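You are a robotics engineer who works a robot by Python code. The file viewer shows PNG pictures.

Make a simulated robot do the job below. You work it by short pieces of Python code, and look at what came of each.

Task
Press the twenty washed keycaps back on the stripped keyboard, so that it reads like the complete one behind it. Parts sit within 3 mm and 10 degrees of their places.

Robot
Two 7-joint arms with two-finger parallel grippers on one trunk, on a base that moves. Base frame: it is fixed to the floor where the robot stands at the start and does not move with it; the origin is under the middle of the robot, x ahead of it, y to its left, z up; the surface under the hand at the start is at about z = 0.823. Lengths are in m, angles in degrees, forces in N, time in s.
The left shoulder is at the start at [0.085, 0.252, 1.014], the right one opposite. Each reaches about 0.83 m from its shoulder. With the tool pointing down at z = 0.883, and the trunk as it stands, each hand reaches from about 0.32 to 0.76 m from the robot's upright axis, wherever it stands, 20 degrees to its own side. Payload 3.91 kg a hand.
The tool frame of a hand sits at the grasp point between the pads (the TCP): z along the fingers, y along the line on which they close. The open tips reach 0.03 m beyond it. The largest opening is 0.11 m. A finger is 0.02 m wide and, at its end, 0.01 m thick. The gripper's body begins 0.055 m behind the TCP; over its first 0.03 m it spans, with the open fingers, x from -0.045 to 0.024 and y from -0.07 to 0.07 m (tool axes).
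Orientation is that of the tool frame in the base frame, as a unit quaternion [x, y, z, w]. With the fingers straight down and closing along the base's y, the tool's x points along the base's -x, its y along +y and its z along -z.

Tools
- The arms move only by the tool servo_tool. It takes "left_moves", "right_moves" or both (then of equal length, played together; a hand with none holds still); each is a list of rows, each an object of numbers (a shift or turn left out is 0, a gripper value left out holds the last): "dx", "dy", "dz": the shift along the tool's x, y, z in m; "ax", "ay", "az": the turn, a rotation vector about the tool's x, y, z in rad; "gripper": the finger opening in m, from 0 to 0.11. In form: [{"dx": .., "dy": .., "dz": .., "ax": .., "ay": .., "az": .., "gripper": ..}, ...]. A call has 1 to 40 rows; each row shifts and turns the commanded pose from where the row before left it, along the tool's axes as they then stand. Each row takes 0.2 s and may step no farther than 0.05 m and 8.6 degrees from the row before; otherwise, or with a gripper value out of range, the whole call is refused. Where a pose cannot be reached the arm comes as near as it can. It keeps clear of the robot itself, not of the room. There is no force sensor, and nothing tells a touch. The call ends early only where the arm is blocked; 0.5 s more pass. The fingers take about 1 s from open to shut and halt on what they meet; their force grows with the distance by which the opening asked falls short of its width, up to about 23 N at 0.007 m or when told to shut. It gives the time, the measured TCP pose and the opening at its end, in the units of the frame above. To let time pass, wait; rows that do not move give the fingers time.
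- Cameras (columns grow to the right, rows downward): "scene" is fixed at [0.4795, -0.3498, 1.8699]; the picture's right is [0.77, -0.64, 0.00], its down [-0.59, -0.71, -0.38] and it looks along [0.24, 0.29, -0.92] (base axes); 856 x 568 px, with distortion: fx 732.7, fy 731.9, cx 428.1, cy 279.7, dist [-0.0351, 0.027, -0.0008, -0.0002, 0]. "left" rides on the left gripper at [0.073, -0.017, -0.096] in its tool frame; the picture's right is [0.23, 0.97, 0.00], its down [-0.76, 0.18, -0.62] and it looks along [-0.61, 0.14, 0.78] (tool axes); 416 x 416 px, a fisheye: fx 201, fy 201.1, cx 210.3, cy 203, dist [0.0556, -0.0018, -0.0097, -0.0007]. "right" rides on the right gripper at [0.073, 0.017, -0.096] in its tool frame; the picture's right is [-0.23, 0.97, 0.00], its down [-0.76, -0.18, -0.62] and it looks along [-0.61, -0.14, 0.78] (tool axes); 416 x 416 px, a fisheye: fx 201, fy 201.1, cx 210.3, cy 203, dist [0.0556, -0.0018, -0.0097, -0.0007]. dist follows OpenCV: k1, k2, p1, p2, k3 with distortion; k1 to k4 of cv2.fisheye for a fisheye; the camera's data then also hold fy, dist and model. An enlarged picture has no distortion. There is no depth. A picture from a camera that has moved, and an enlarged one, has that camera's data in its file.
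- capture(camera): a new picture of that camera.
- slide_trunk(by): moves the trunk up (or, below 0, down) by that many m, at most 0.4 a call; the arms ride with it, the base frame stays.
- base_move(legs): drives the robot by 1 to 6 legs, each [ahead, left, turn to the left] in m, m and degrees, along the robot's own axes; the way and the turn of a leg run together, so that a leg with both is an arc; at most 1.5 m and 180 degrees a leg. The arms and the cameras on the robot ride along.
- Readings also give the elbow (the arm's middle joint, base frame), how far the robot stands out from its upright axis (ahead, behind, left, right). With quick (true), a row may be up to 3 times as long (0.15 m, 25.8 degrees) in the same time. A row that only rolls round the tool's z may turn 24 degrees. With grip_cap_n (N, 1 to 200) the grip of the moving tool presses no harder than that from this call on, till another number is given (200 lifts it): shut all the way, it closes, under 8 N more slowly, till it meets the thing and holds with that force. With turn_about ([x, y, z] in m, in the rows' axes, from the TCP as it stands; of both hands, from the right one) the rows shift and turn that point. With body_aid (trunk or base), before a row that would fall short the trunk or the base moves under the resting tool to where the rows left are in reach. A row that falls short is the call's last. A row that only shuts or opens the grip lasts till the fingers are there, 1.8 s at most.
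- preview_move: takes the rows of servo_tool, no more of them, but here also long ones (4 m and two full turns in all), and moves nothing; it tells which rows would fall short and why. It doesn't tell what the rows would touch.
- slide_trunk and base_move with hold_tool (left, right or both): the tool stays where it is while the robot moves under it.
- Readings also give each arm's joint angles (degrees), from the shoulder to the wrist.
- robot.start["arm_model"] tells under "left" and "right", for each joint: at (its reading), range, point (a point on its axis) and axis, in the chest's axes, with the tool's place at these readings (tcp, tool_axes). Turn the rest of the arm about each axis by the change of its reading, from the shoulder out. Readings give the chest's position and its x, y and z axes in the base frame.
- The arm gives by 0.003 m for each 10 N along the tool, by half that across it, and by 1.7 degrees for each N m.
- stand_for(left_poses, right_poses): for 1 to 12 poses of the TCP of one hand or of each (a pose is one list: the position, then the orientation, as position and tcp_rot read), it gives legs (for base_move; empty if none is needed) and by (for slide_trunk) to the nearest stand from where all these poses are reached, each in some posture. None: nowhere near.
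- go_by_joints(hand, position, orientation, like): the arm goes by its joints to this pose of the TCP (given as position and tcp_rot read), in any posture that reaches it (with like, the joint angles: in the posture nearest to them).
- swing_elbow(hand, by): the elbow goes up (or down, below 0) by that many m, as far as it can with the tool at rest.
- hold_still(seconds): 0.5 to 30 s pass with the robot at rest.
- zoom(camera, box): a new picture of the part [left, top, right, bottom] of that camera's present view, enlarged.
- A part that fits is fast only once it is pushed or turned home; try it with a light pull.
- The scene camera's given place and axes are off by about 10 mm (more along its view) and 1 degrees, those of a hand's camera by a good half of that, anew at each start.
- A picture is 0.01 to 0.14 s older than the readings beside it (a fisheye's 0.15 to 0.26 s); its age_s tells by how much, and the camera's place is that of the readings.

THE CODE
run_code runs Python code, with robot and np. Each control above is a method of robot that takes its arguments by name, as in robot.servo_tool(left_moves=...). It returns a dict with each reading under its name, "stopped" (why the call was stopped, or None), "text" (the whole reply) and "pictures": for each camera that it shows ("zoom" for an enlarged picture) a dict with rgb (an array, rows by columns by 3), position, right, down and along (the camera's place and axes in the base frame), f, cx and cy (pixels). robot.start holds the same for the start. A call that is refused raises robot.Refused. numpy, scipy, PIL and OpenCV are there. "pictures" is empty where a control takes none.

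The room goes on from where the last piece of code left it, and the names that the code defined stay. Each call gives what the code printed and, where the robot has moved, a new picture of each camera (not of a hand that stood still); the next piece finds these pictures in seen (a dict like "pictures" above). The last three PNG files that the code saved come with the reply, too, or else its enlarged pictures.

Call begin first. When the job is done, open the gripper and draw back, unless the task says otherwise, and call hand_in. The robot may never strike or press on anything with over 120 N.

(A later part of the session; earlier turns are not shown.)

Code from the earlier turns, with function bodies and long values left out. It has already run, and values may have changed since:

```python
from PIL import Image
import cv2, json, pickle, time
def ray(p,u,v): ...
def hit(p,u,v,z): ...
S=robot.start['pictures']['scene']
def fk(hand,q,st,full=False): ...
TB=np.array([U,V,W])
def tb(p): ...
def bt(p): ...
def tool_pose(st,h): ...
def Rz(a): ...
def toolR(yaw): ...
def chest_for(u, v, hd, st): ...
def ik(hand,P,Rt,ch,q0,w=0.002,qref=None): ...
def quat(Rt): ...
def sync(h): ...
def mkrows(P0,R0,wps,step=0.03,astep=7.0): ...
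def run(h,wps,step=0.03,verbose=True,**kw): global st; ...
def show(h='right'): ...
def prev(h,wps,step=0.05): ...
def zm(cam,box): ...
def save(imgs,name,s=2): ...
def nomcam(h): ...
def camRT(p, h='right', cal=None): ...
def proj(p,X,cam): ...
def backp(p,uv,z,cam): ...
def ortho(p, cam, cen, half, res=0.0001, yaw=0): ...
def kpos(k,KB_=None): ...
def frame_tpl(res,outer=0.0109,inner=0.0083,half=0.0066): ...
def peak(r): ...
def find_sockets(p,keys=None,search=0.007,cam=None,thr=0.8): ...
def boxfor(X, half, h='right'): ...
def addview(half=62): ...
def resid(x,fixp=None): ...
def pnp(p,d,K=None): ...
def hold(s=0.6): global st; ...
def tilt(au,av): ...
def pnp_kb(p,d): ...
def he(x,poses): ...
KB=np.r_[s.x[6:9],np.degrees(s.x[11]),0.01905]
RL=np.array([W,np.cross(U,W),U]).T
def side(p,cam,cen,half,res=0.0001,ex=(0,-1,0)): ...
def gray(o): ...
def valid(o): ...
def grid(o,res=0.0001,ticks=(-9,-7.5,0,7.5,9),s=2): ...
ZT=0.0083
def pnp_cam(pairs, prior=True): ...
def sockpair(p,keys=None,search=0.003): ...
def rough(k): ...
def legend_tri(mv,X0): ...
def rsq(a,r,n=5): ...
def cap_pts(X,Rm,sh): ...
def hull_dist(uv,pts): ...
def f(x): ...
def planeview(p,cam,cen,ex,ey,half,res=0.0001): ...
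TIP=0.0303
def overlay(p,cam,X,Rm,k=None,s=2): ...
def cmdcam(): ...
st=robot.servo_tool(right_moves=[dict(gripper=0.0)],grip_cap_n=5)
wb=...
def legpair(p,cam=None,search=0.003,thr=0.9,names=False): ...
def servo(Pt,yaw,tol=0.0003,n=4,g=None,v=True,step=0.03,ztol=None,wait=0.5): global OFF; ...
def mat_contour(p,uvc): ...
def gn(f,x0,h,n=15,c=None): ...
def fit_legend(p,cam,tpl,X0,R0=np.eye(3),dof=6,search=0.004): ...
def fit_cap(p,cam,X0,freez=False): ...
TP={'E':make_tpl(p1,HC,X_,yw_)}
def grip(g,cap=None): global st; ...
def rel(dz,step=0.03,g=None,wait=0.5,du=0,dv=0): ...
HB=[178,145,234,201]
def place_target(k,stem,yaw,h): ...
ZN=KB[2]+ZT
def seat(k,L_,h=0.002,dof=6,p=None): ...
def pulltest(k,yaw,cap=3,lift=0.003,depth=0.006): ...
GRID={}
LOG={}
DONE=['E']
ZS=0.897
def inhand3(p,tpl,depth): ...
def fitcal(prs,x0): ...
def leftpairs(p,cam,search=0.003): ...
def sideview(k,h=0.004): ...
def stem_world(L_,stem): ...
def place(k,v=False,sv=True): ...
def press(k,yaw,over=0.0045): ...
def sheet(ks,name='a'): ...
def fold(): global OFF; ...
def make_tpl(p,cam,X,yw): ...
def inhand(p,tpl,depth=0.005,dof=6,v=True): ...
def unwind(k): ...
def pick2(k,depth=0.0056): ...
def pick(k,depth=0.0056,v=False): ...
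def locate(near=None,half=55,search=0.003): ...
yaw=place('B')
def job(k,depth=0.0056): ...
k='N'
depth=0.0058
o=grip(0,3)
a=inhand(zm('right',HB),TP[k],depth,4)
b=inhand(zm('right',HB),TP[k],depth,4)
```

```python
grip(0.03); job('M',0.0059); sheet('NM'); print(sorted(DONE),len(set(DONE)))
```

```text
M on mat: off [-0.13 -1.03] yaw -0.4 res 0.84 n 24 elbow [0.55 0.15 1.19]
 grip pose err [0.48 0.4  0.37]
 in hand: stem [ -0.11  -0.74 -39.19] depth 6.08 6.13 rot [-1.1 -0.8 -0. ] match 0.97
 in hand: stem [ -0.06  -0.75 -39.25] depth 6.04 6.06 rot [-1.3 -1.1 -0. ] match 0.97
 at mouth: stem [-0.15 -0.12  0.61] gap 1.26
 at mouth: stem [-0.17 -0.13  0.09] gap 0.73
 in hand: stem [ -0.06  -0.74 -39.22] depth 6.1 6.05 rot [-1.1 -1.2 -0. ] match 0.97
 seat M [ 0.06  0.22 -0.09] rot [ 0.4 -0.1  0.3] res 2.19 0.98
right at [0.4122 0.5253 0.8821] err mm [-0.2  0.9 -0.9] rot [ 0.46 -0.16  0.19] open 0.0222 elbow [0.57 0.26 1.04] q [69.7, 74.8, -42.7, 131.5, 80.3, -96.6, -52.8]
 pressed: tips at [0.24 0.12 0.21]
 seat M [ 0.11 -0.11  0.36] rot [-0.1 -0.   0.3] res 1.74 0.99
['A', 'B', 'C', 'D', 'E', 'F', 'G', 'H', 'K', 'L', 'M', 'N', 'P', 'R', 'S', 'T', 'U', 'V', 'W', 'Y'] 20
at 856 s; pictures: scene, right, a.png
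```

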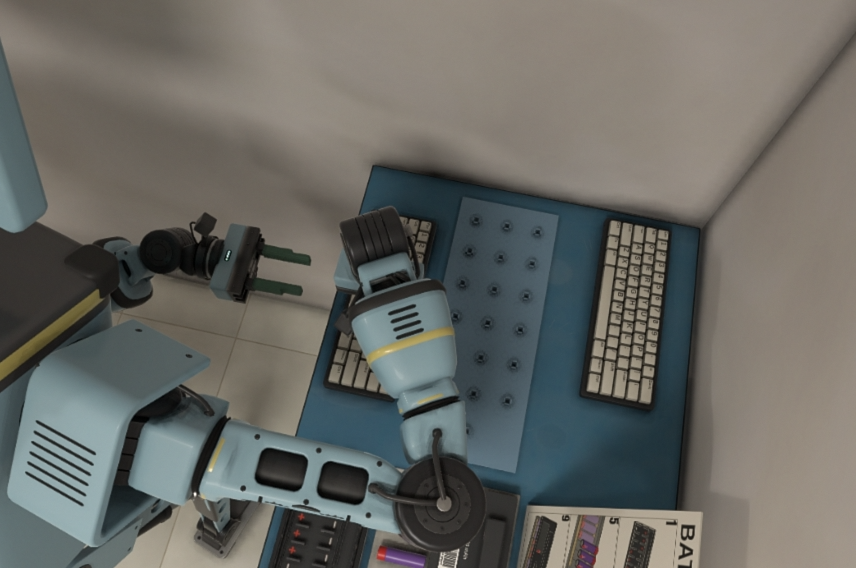

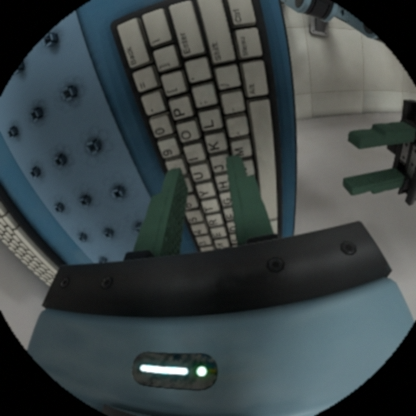

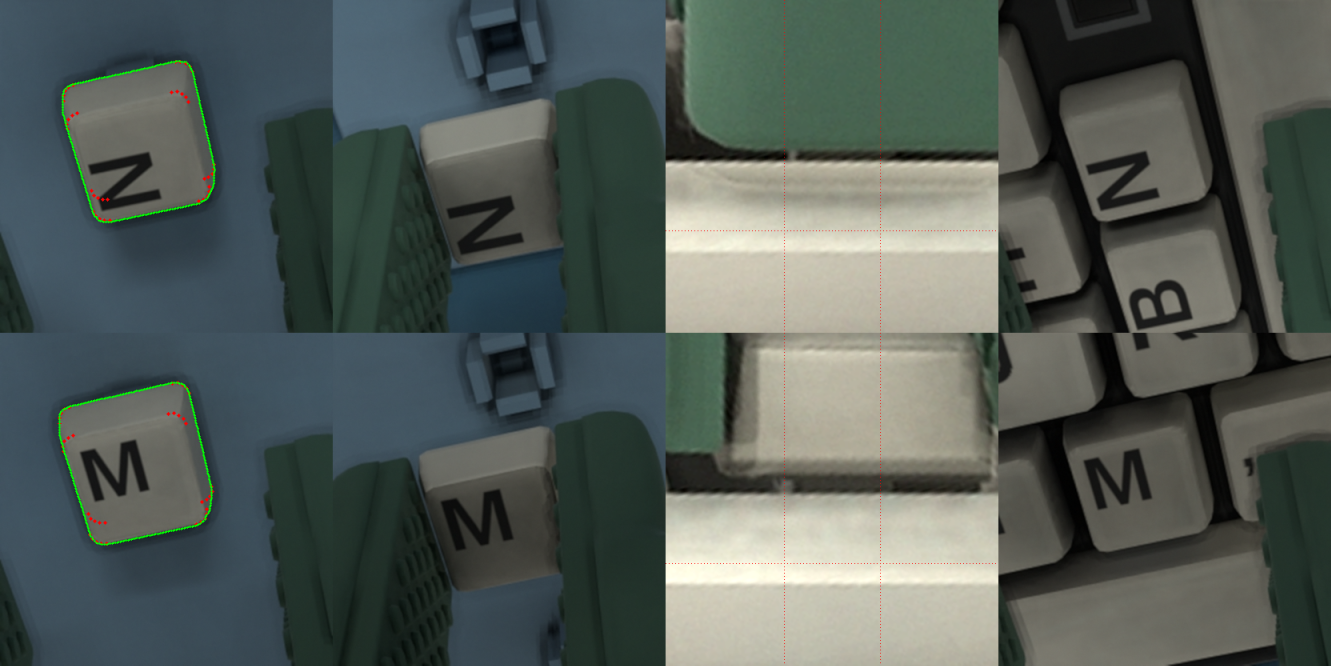

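```python
fold(); grip(0,10); PZ={}
for k in 'PLKMNHUTGVCFRDEWSA':
    X=kpos(k)
    L_=servo([X[0],X[1],ZN+TIP+0.008],-1,n=1,v=False)
    L_=servo([X[0],X[1],ZN+TIP+0.002],-1,tol=0.00045,ztol=0.001,n=4,v=False)
    rel(ZN+TIP-0.007-L_['P'][2],0.002,wait=0.6); L_=locate(); PZ[k]=1000*(L_['P']-X-[0,0,ZT+TIP]); print(k,np.round(PZ[k],2))
    rel(0.015,0.005,wait=0); fold()
rel(0.02,g=0.11); show()
save(L_['p'],'a',1)
```

```text
P [-0.22 -0.1   0.3 ]
L [ 0.04 -0.12  0.47]
K [ 0.64 -0.33  0.6 ]
M [-0.55 -0.85  0.61]
N [ 0.21 -0.11  0.53]
H [ 0.24 -0.16  0.54]
U [ 0.19 -0.42  0.52]
T [ 0.07 -0.21  0.55]
G [-0.44  0.08  0.53]
V [0.13 0.51 0.52]
C [0.13 0.39 0.55]
F [0.21 0.15 0.43]
R [ 0.13 -0.05  0.42]
D [-0.02 -0.7   0.49]
E [ 0.05 -0.33  0.44]
W [-0.08 -0.59  0.47]
S [ 0.06 -0.04  0.49]
A [0.46 0.28 0.51]
right at [0.4343 0.6476 0.9017] err mm [-0.1 -0.3 -0.2] rot [ 0.03 -0.25  0.1 ] open 0.11 elbow [0.54 0.37 1.02] q [87.7, 56.1, -52.0, 105.4, 76.1, -104.9, 27.6]
at 972 s; pictures: scene, right, a.png
```

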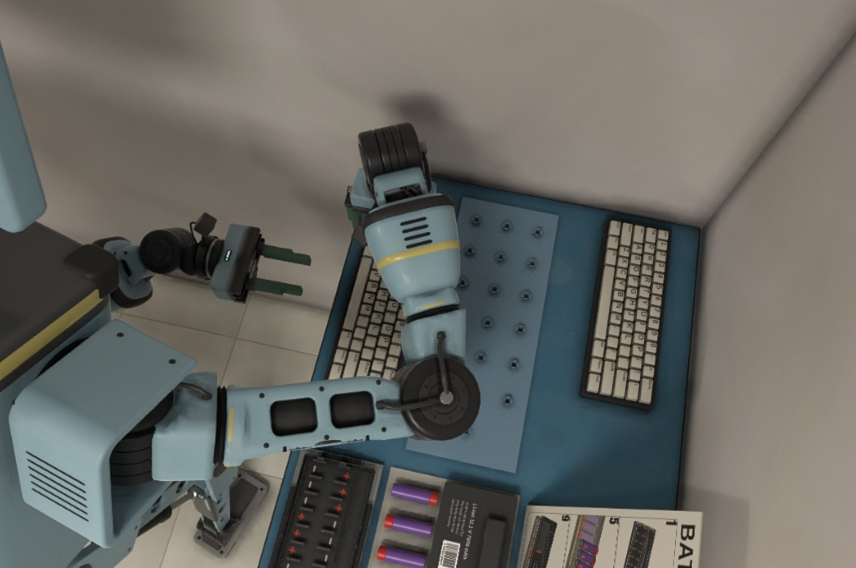

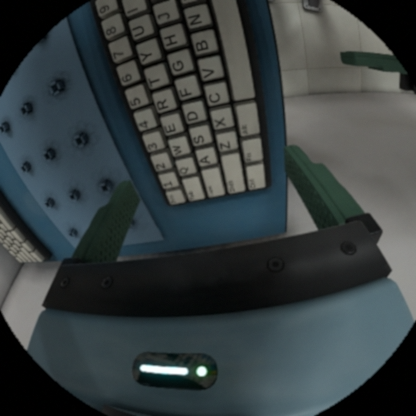

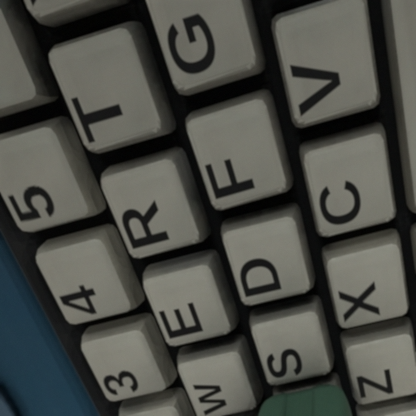

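```python
run('left',[(bt([0.16,0.57,0.83]),RL,0.11)])
run('right',[(bt([0.43,0.60,0.98]),toolR(-1),0.11),(bt([0.27,0.60,1.12]),toolR(-1))]); hold(0.8)
try:
    st=robot.swing_elbow(hand='right',by=0.2); print(st['stopped'],tb(st['right_elbow']))
except robot.Refused as ex: print(ex)
hold(0.6)
def scene_kb(box1,box2,cen):
    out=None
    for b in (box1,box2):
        p=zm('scene',b); cam=(TB@p['position'],TB@np.array([p['right'],p['down'],p['along']]).T)
        o=ortho(p,cam,cen,(0.155,0.06),0.0002,-0.4); m=~((o[...,0]>200)&(o[...,1]<150)&(o[...,2]>200))
        w=cv2.distanceTransform(m.astype(np.uint8),cv2.DIST_L2,3)
        if out is None: out,wb=o,w
        else: out[w>wb]=o[w>wb]
    return out
a=scene_kb([305,200,485,320],[285,290,465,410],[0.4226,0.531,0.846])
c=tb(hit(S,627,313,0.846))
b=scene_kb([545,208,725,328],[530,298,710,418],c)
Image.fromarray(np.vstack([b,a])).save('a.png')
```

```text
left at [0.161  0.5693 0.8308] err mm [ 1.  -0.7  0.8] rot [0.07 0.04 0.  ] open 0.11 elbow [-0.28  0.4   0.78] q [25.5, 9.6, -39.5, 114.2, 73.5, -36.2, 116.3]
right at [0.2683 0.5989 1.1185] err mm [-1.7 -1.1 -1.5] rot [ 0.03 -0.25  0.1 ] open 0.11 elbow [0.51 0.43 1.21] q [142.0, 44.9, -81.4, 114.9, 116.0, -105.1, 60.6]
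None [0.485  0.3786 1.3032]
at 979 s; pictures: scene, right, left, a.png
```

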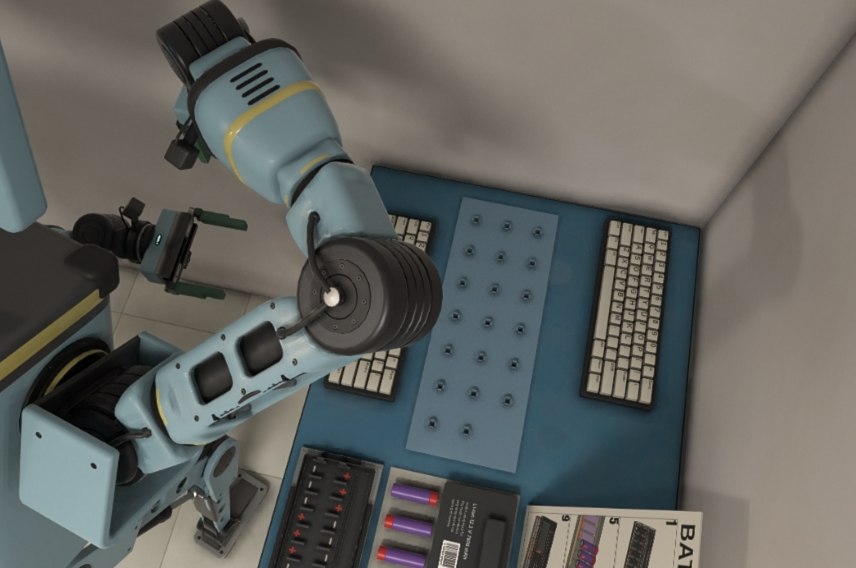

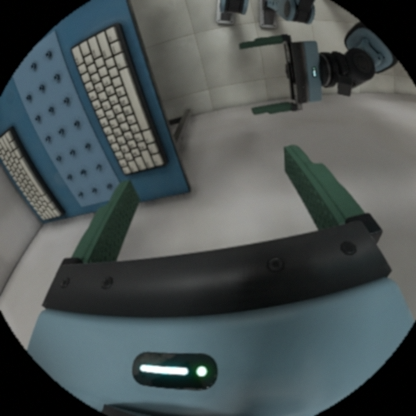

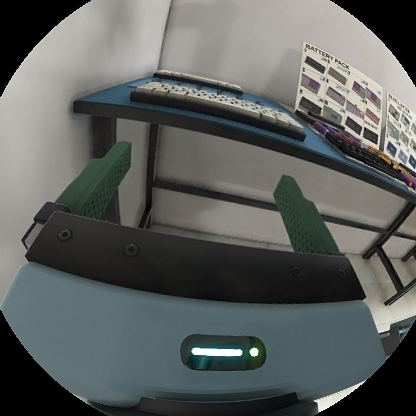

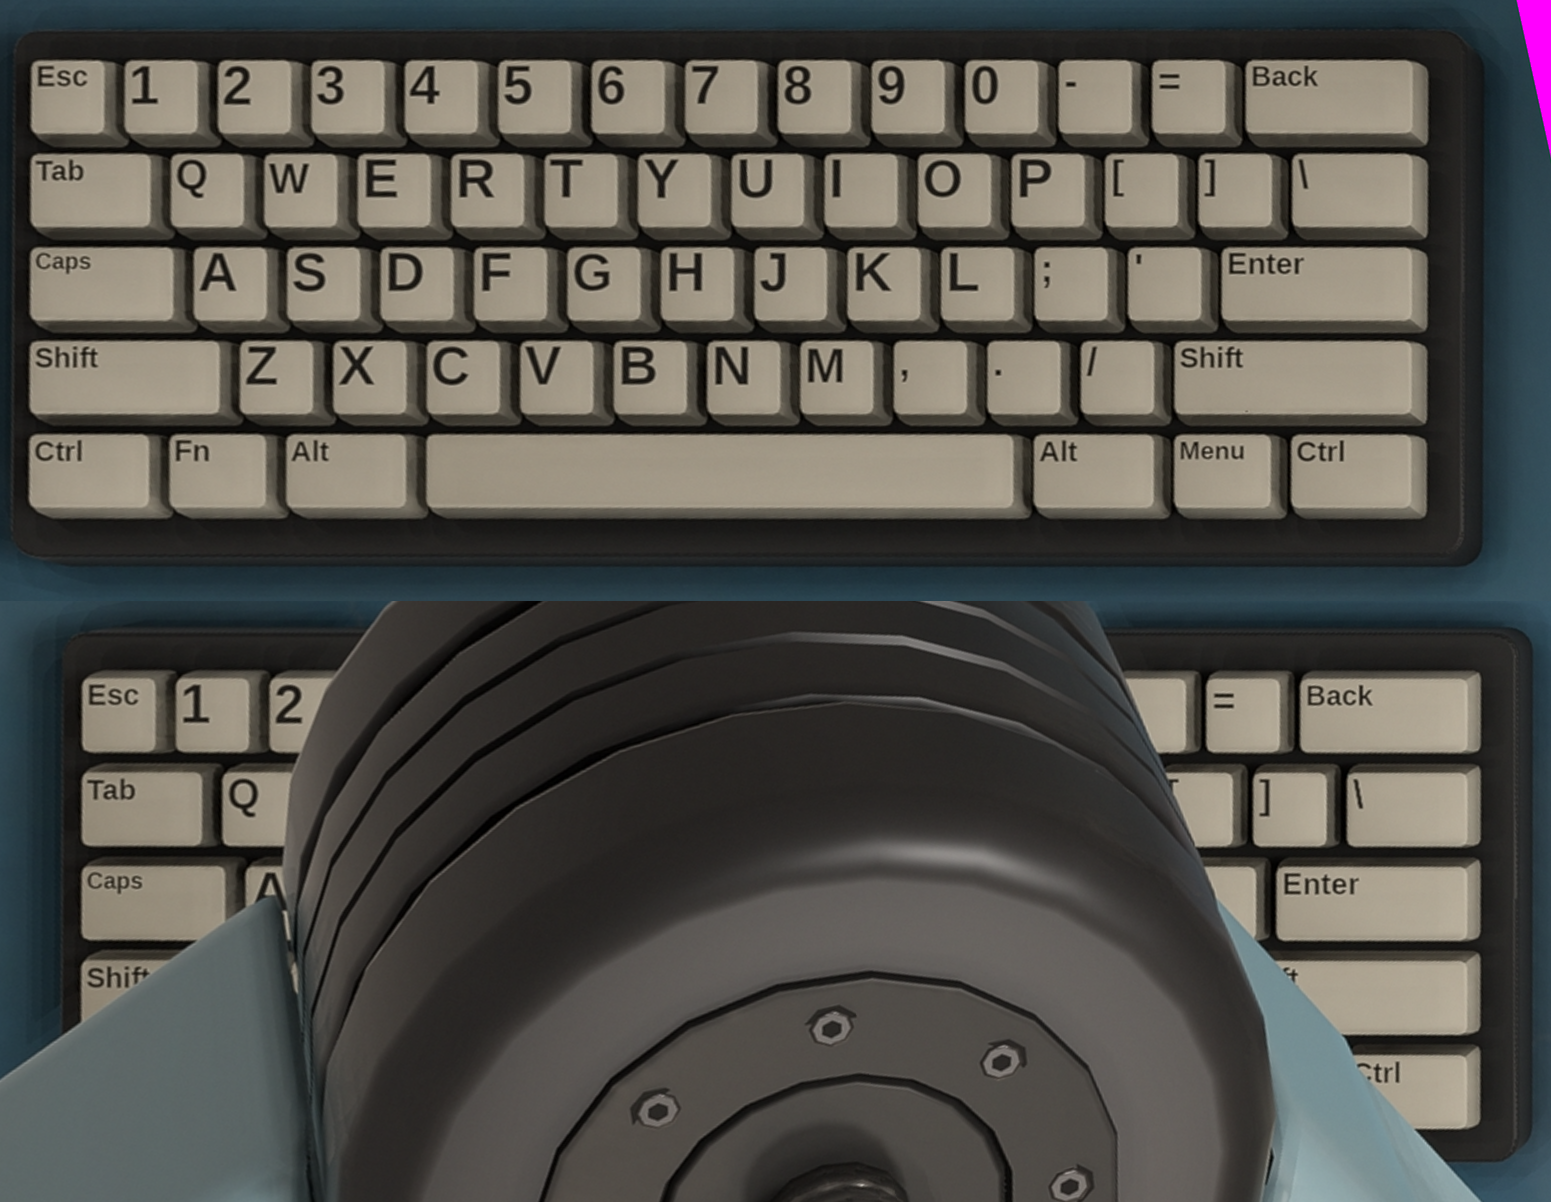

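```python
pics=[zm('right',boxfor(kpos((x,0))+[0,0,ZT],36)) for x in (1.5,4.0,6.5,9.0,11.5,13.5)]
prs=[q for q in (legpair(p,search=0.004) for p in pics) if len(q[1])]
cam,x,e=pnp_cam(prs); print(sum(len(q[1]) for q in prs),x*1000,e)
mos=None
for p in pics:
    o=ortho(p,cam,kpos((7.5,0))+[0,0,ZT],(0.155,0.06),0.0002,KB[3]); m=~((o[...,0]>200)&(o[...,1]<150)&(o[...,2]>200))
    w=cv2.distanceTransform(cv2.erode(m.astype(np.uint8),np.ones((9,9),np.uint8)),cv2.DIST_L2,3)
    if mos is None: mos,wb=o.copy(),w
    else: mos[w>wb]=o[w>wb]; wb=np.maximum(w,wb)
Image.fromarray(np.vstack([b,mos])).save('a.png')
save([S['rgb'][380:568,260:720],seen['scene']['rgb'][380:568,260:720]],'b',1.7)
```

```text
88 [-0.066  -0.9819  0.4338  0.1802 -1.1718  0.5051] 0.1132354899227223
at 979 s; pictures: a.png, b.png
```

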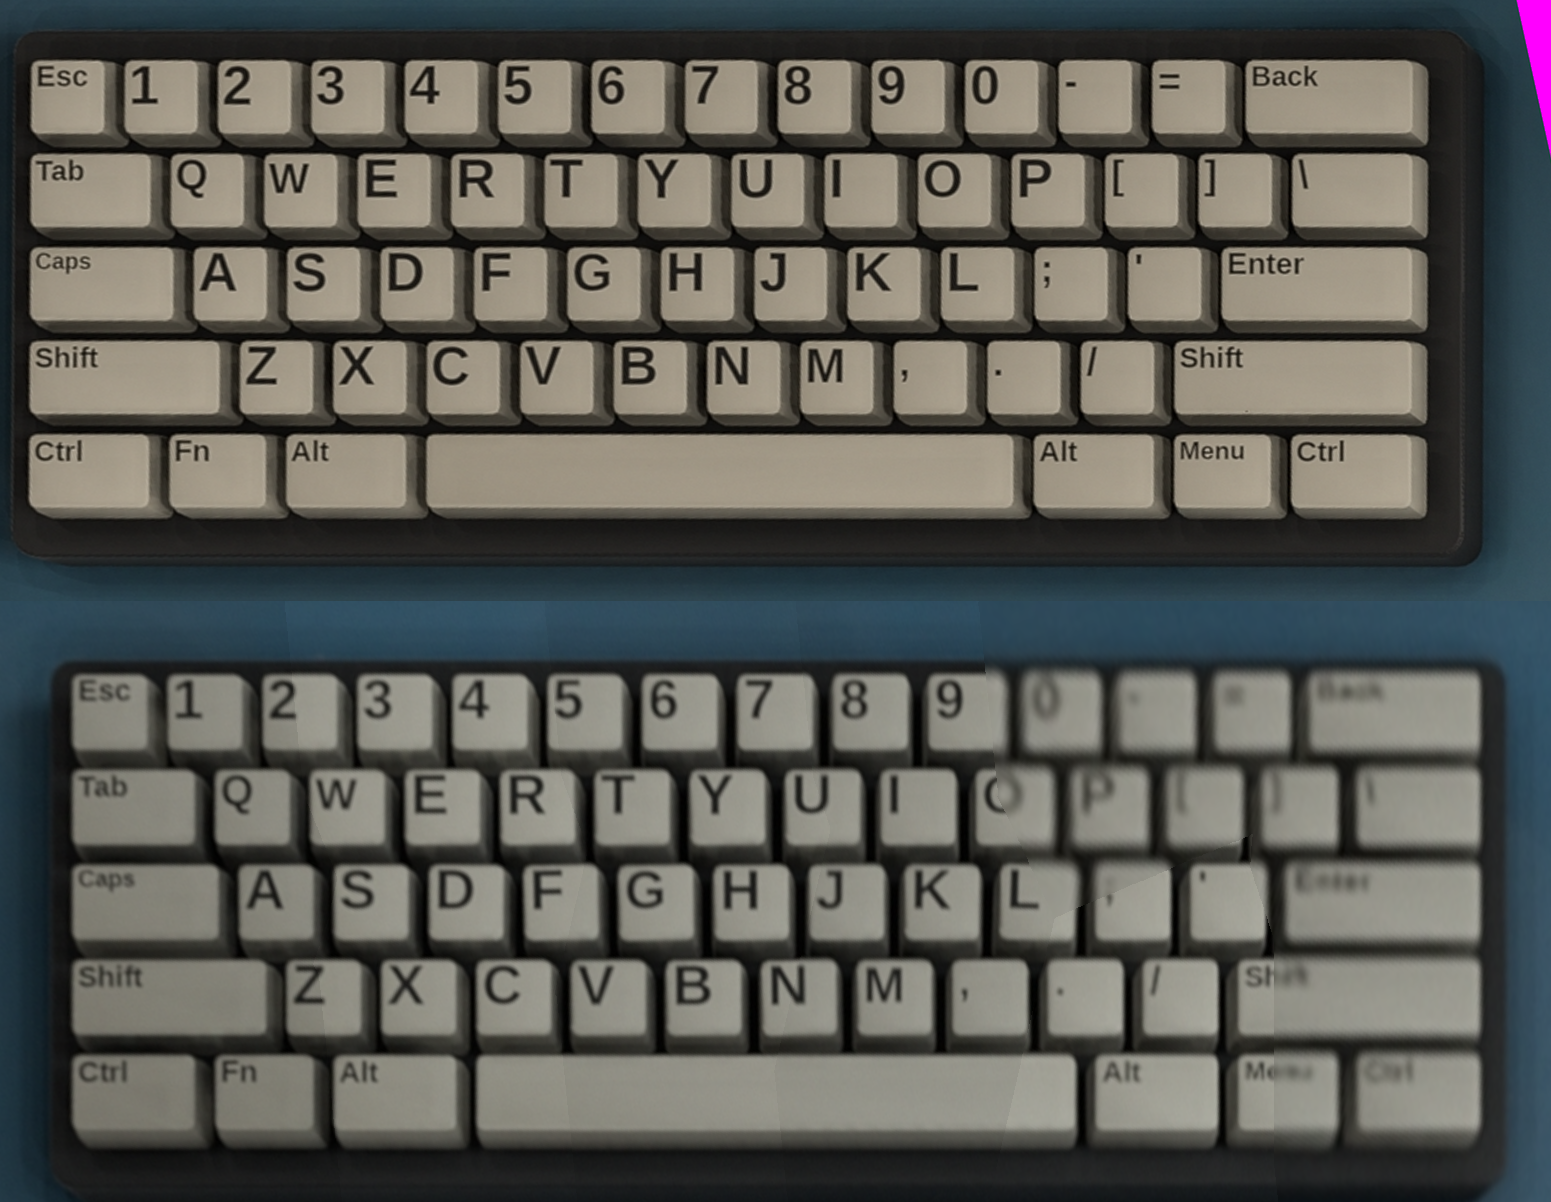

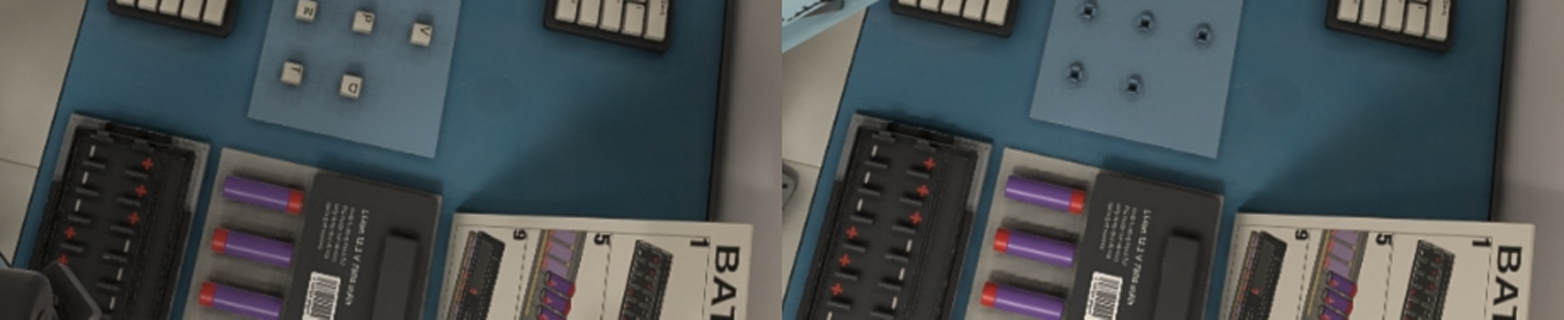

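Request:
hand_in()

```text
Handed in.
```

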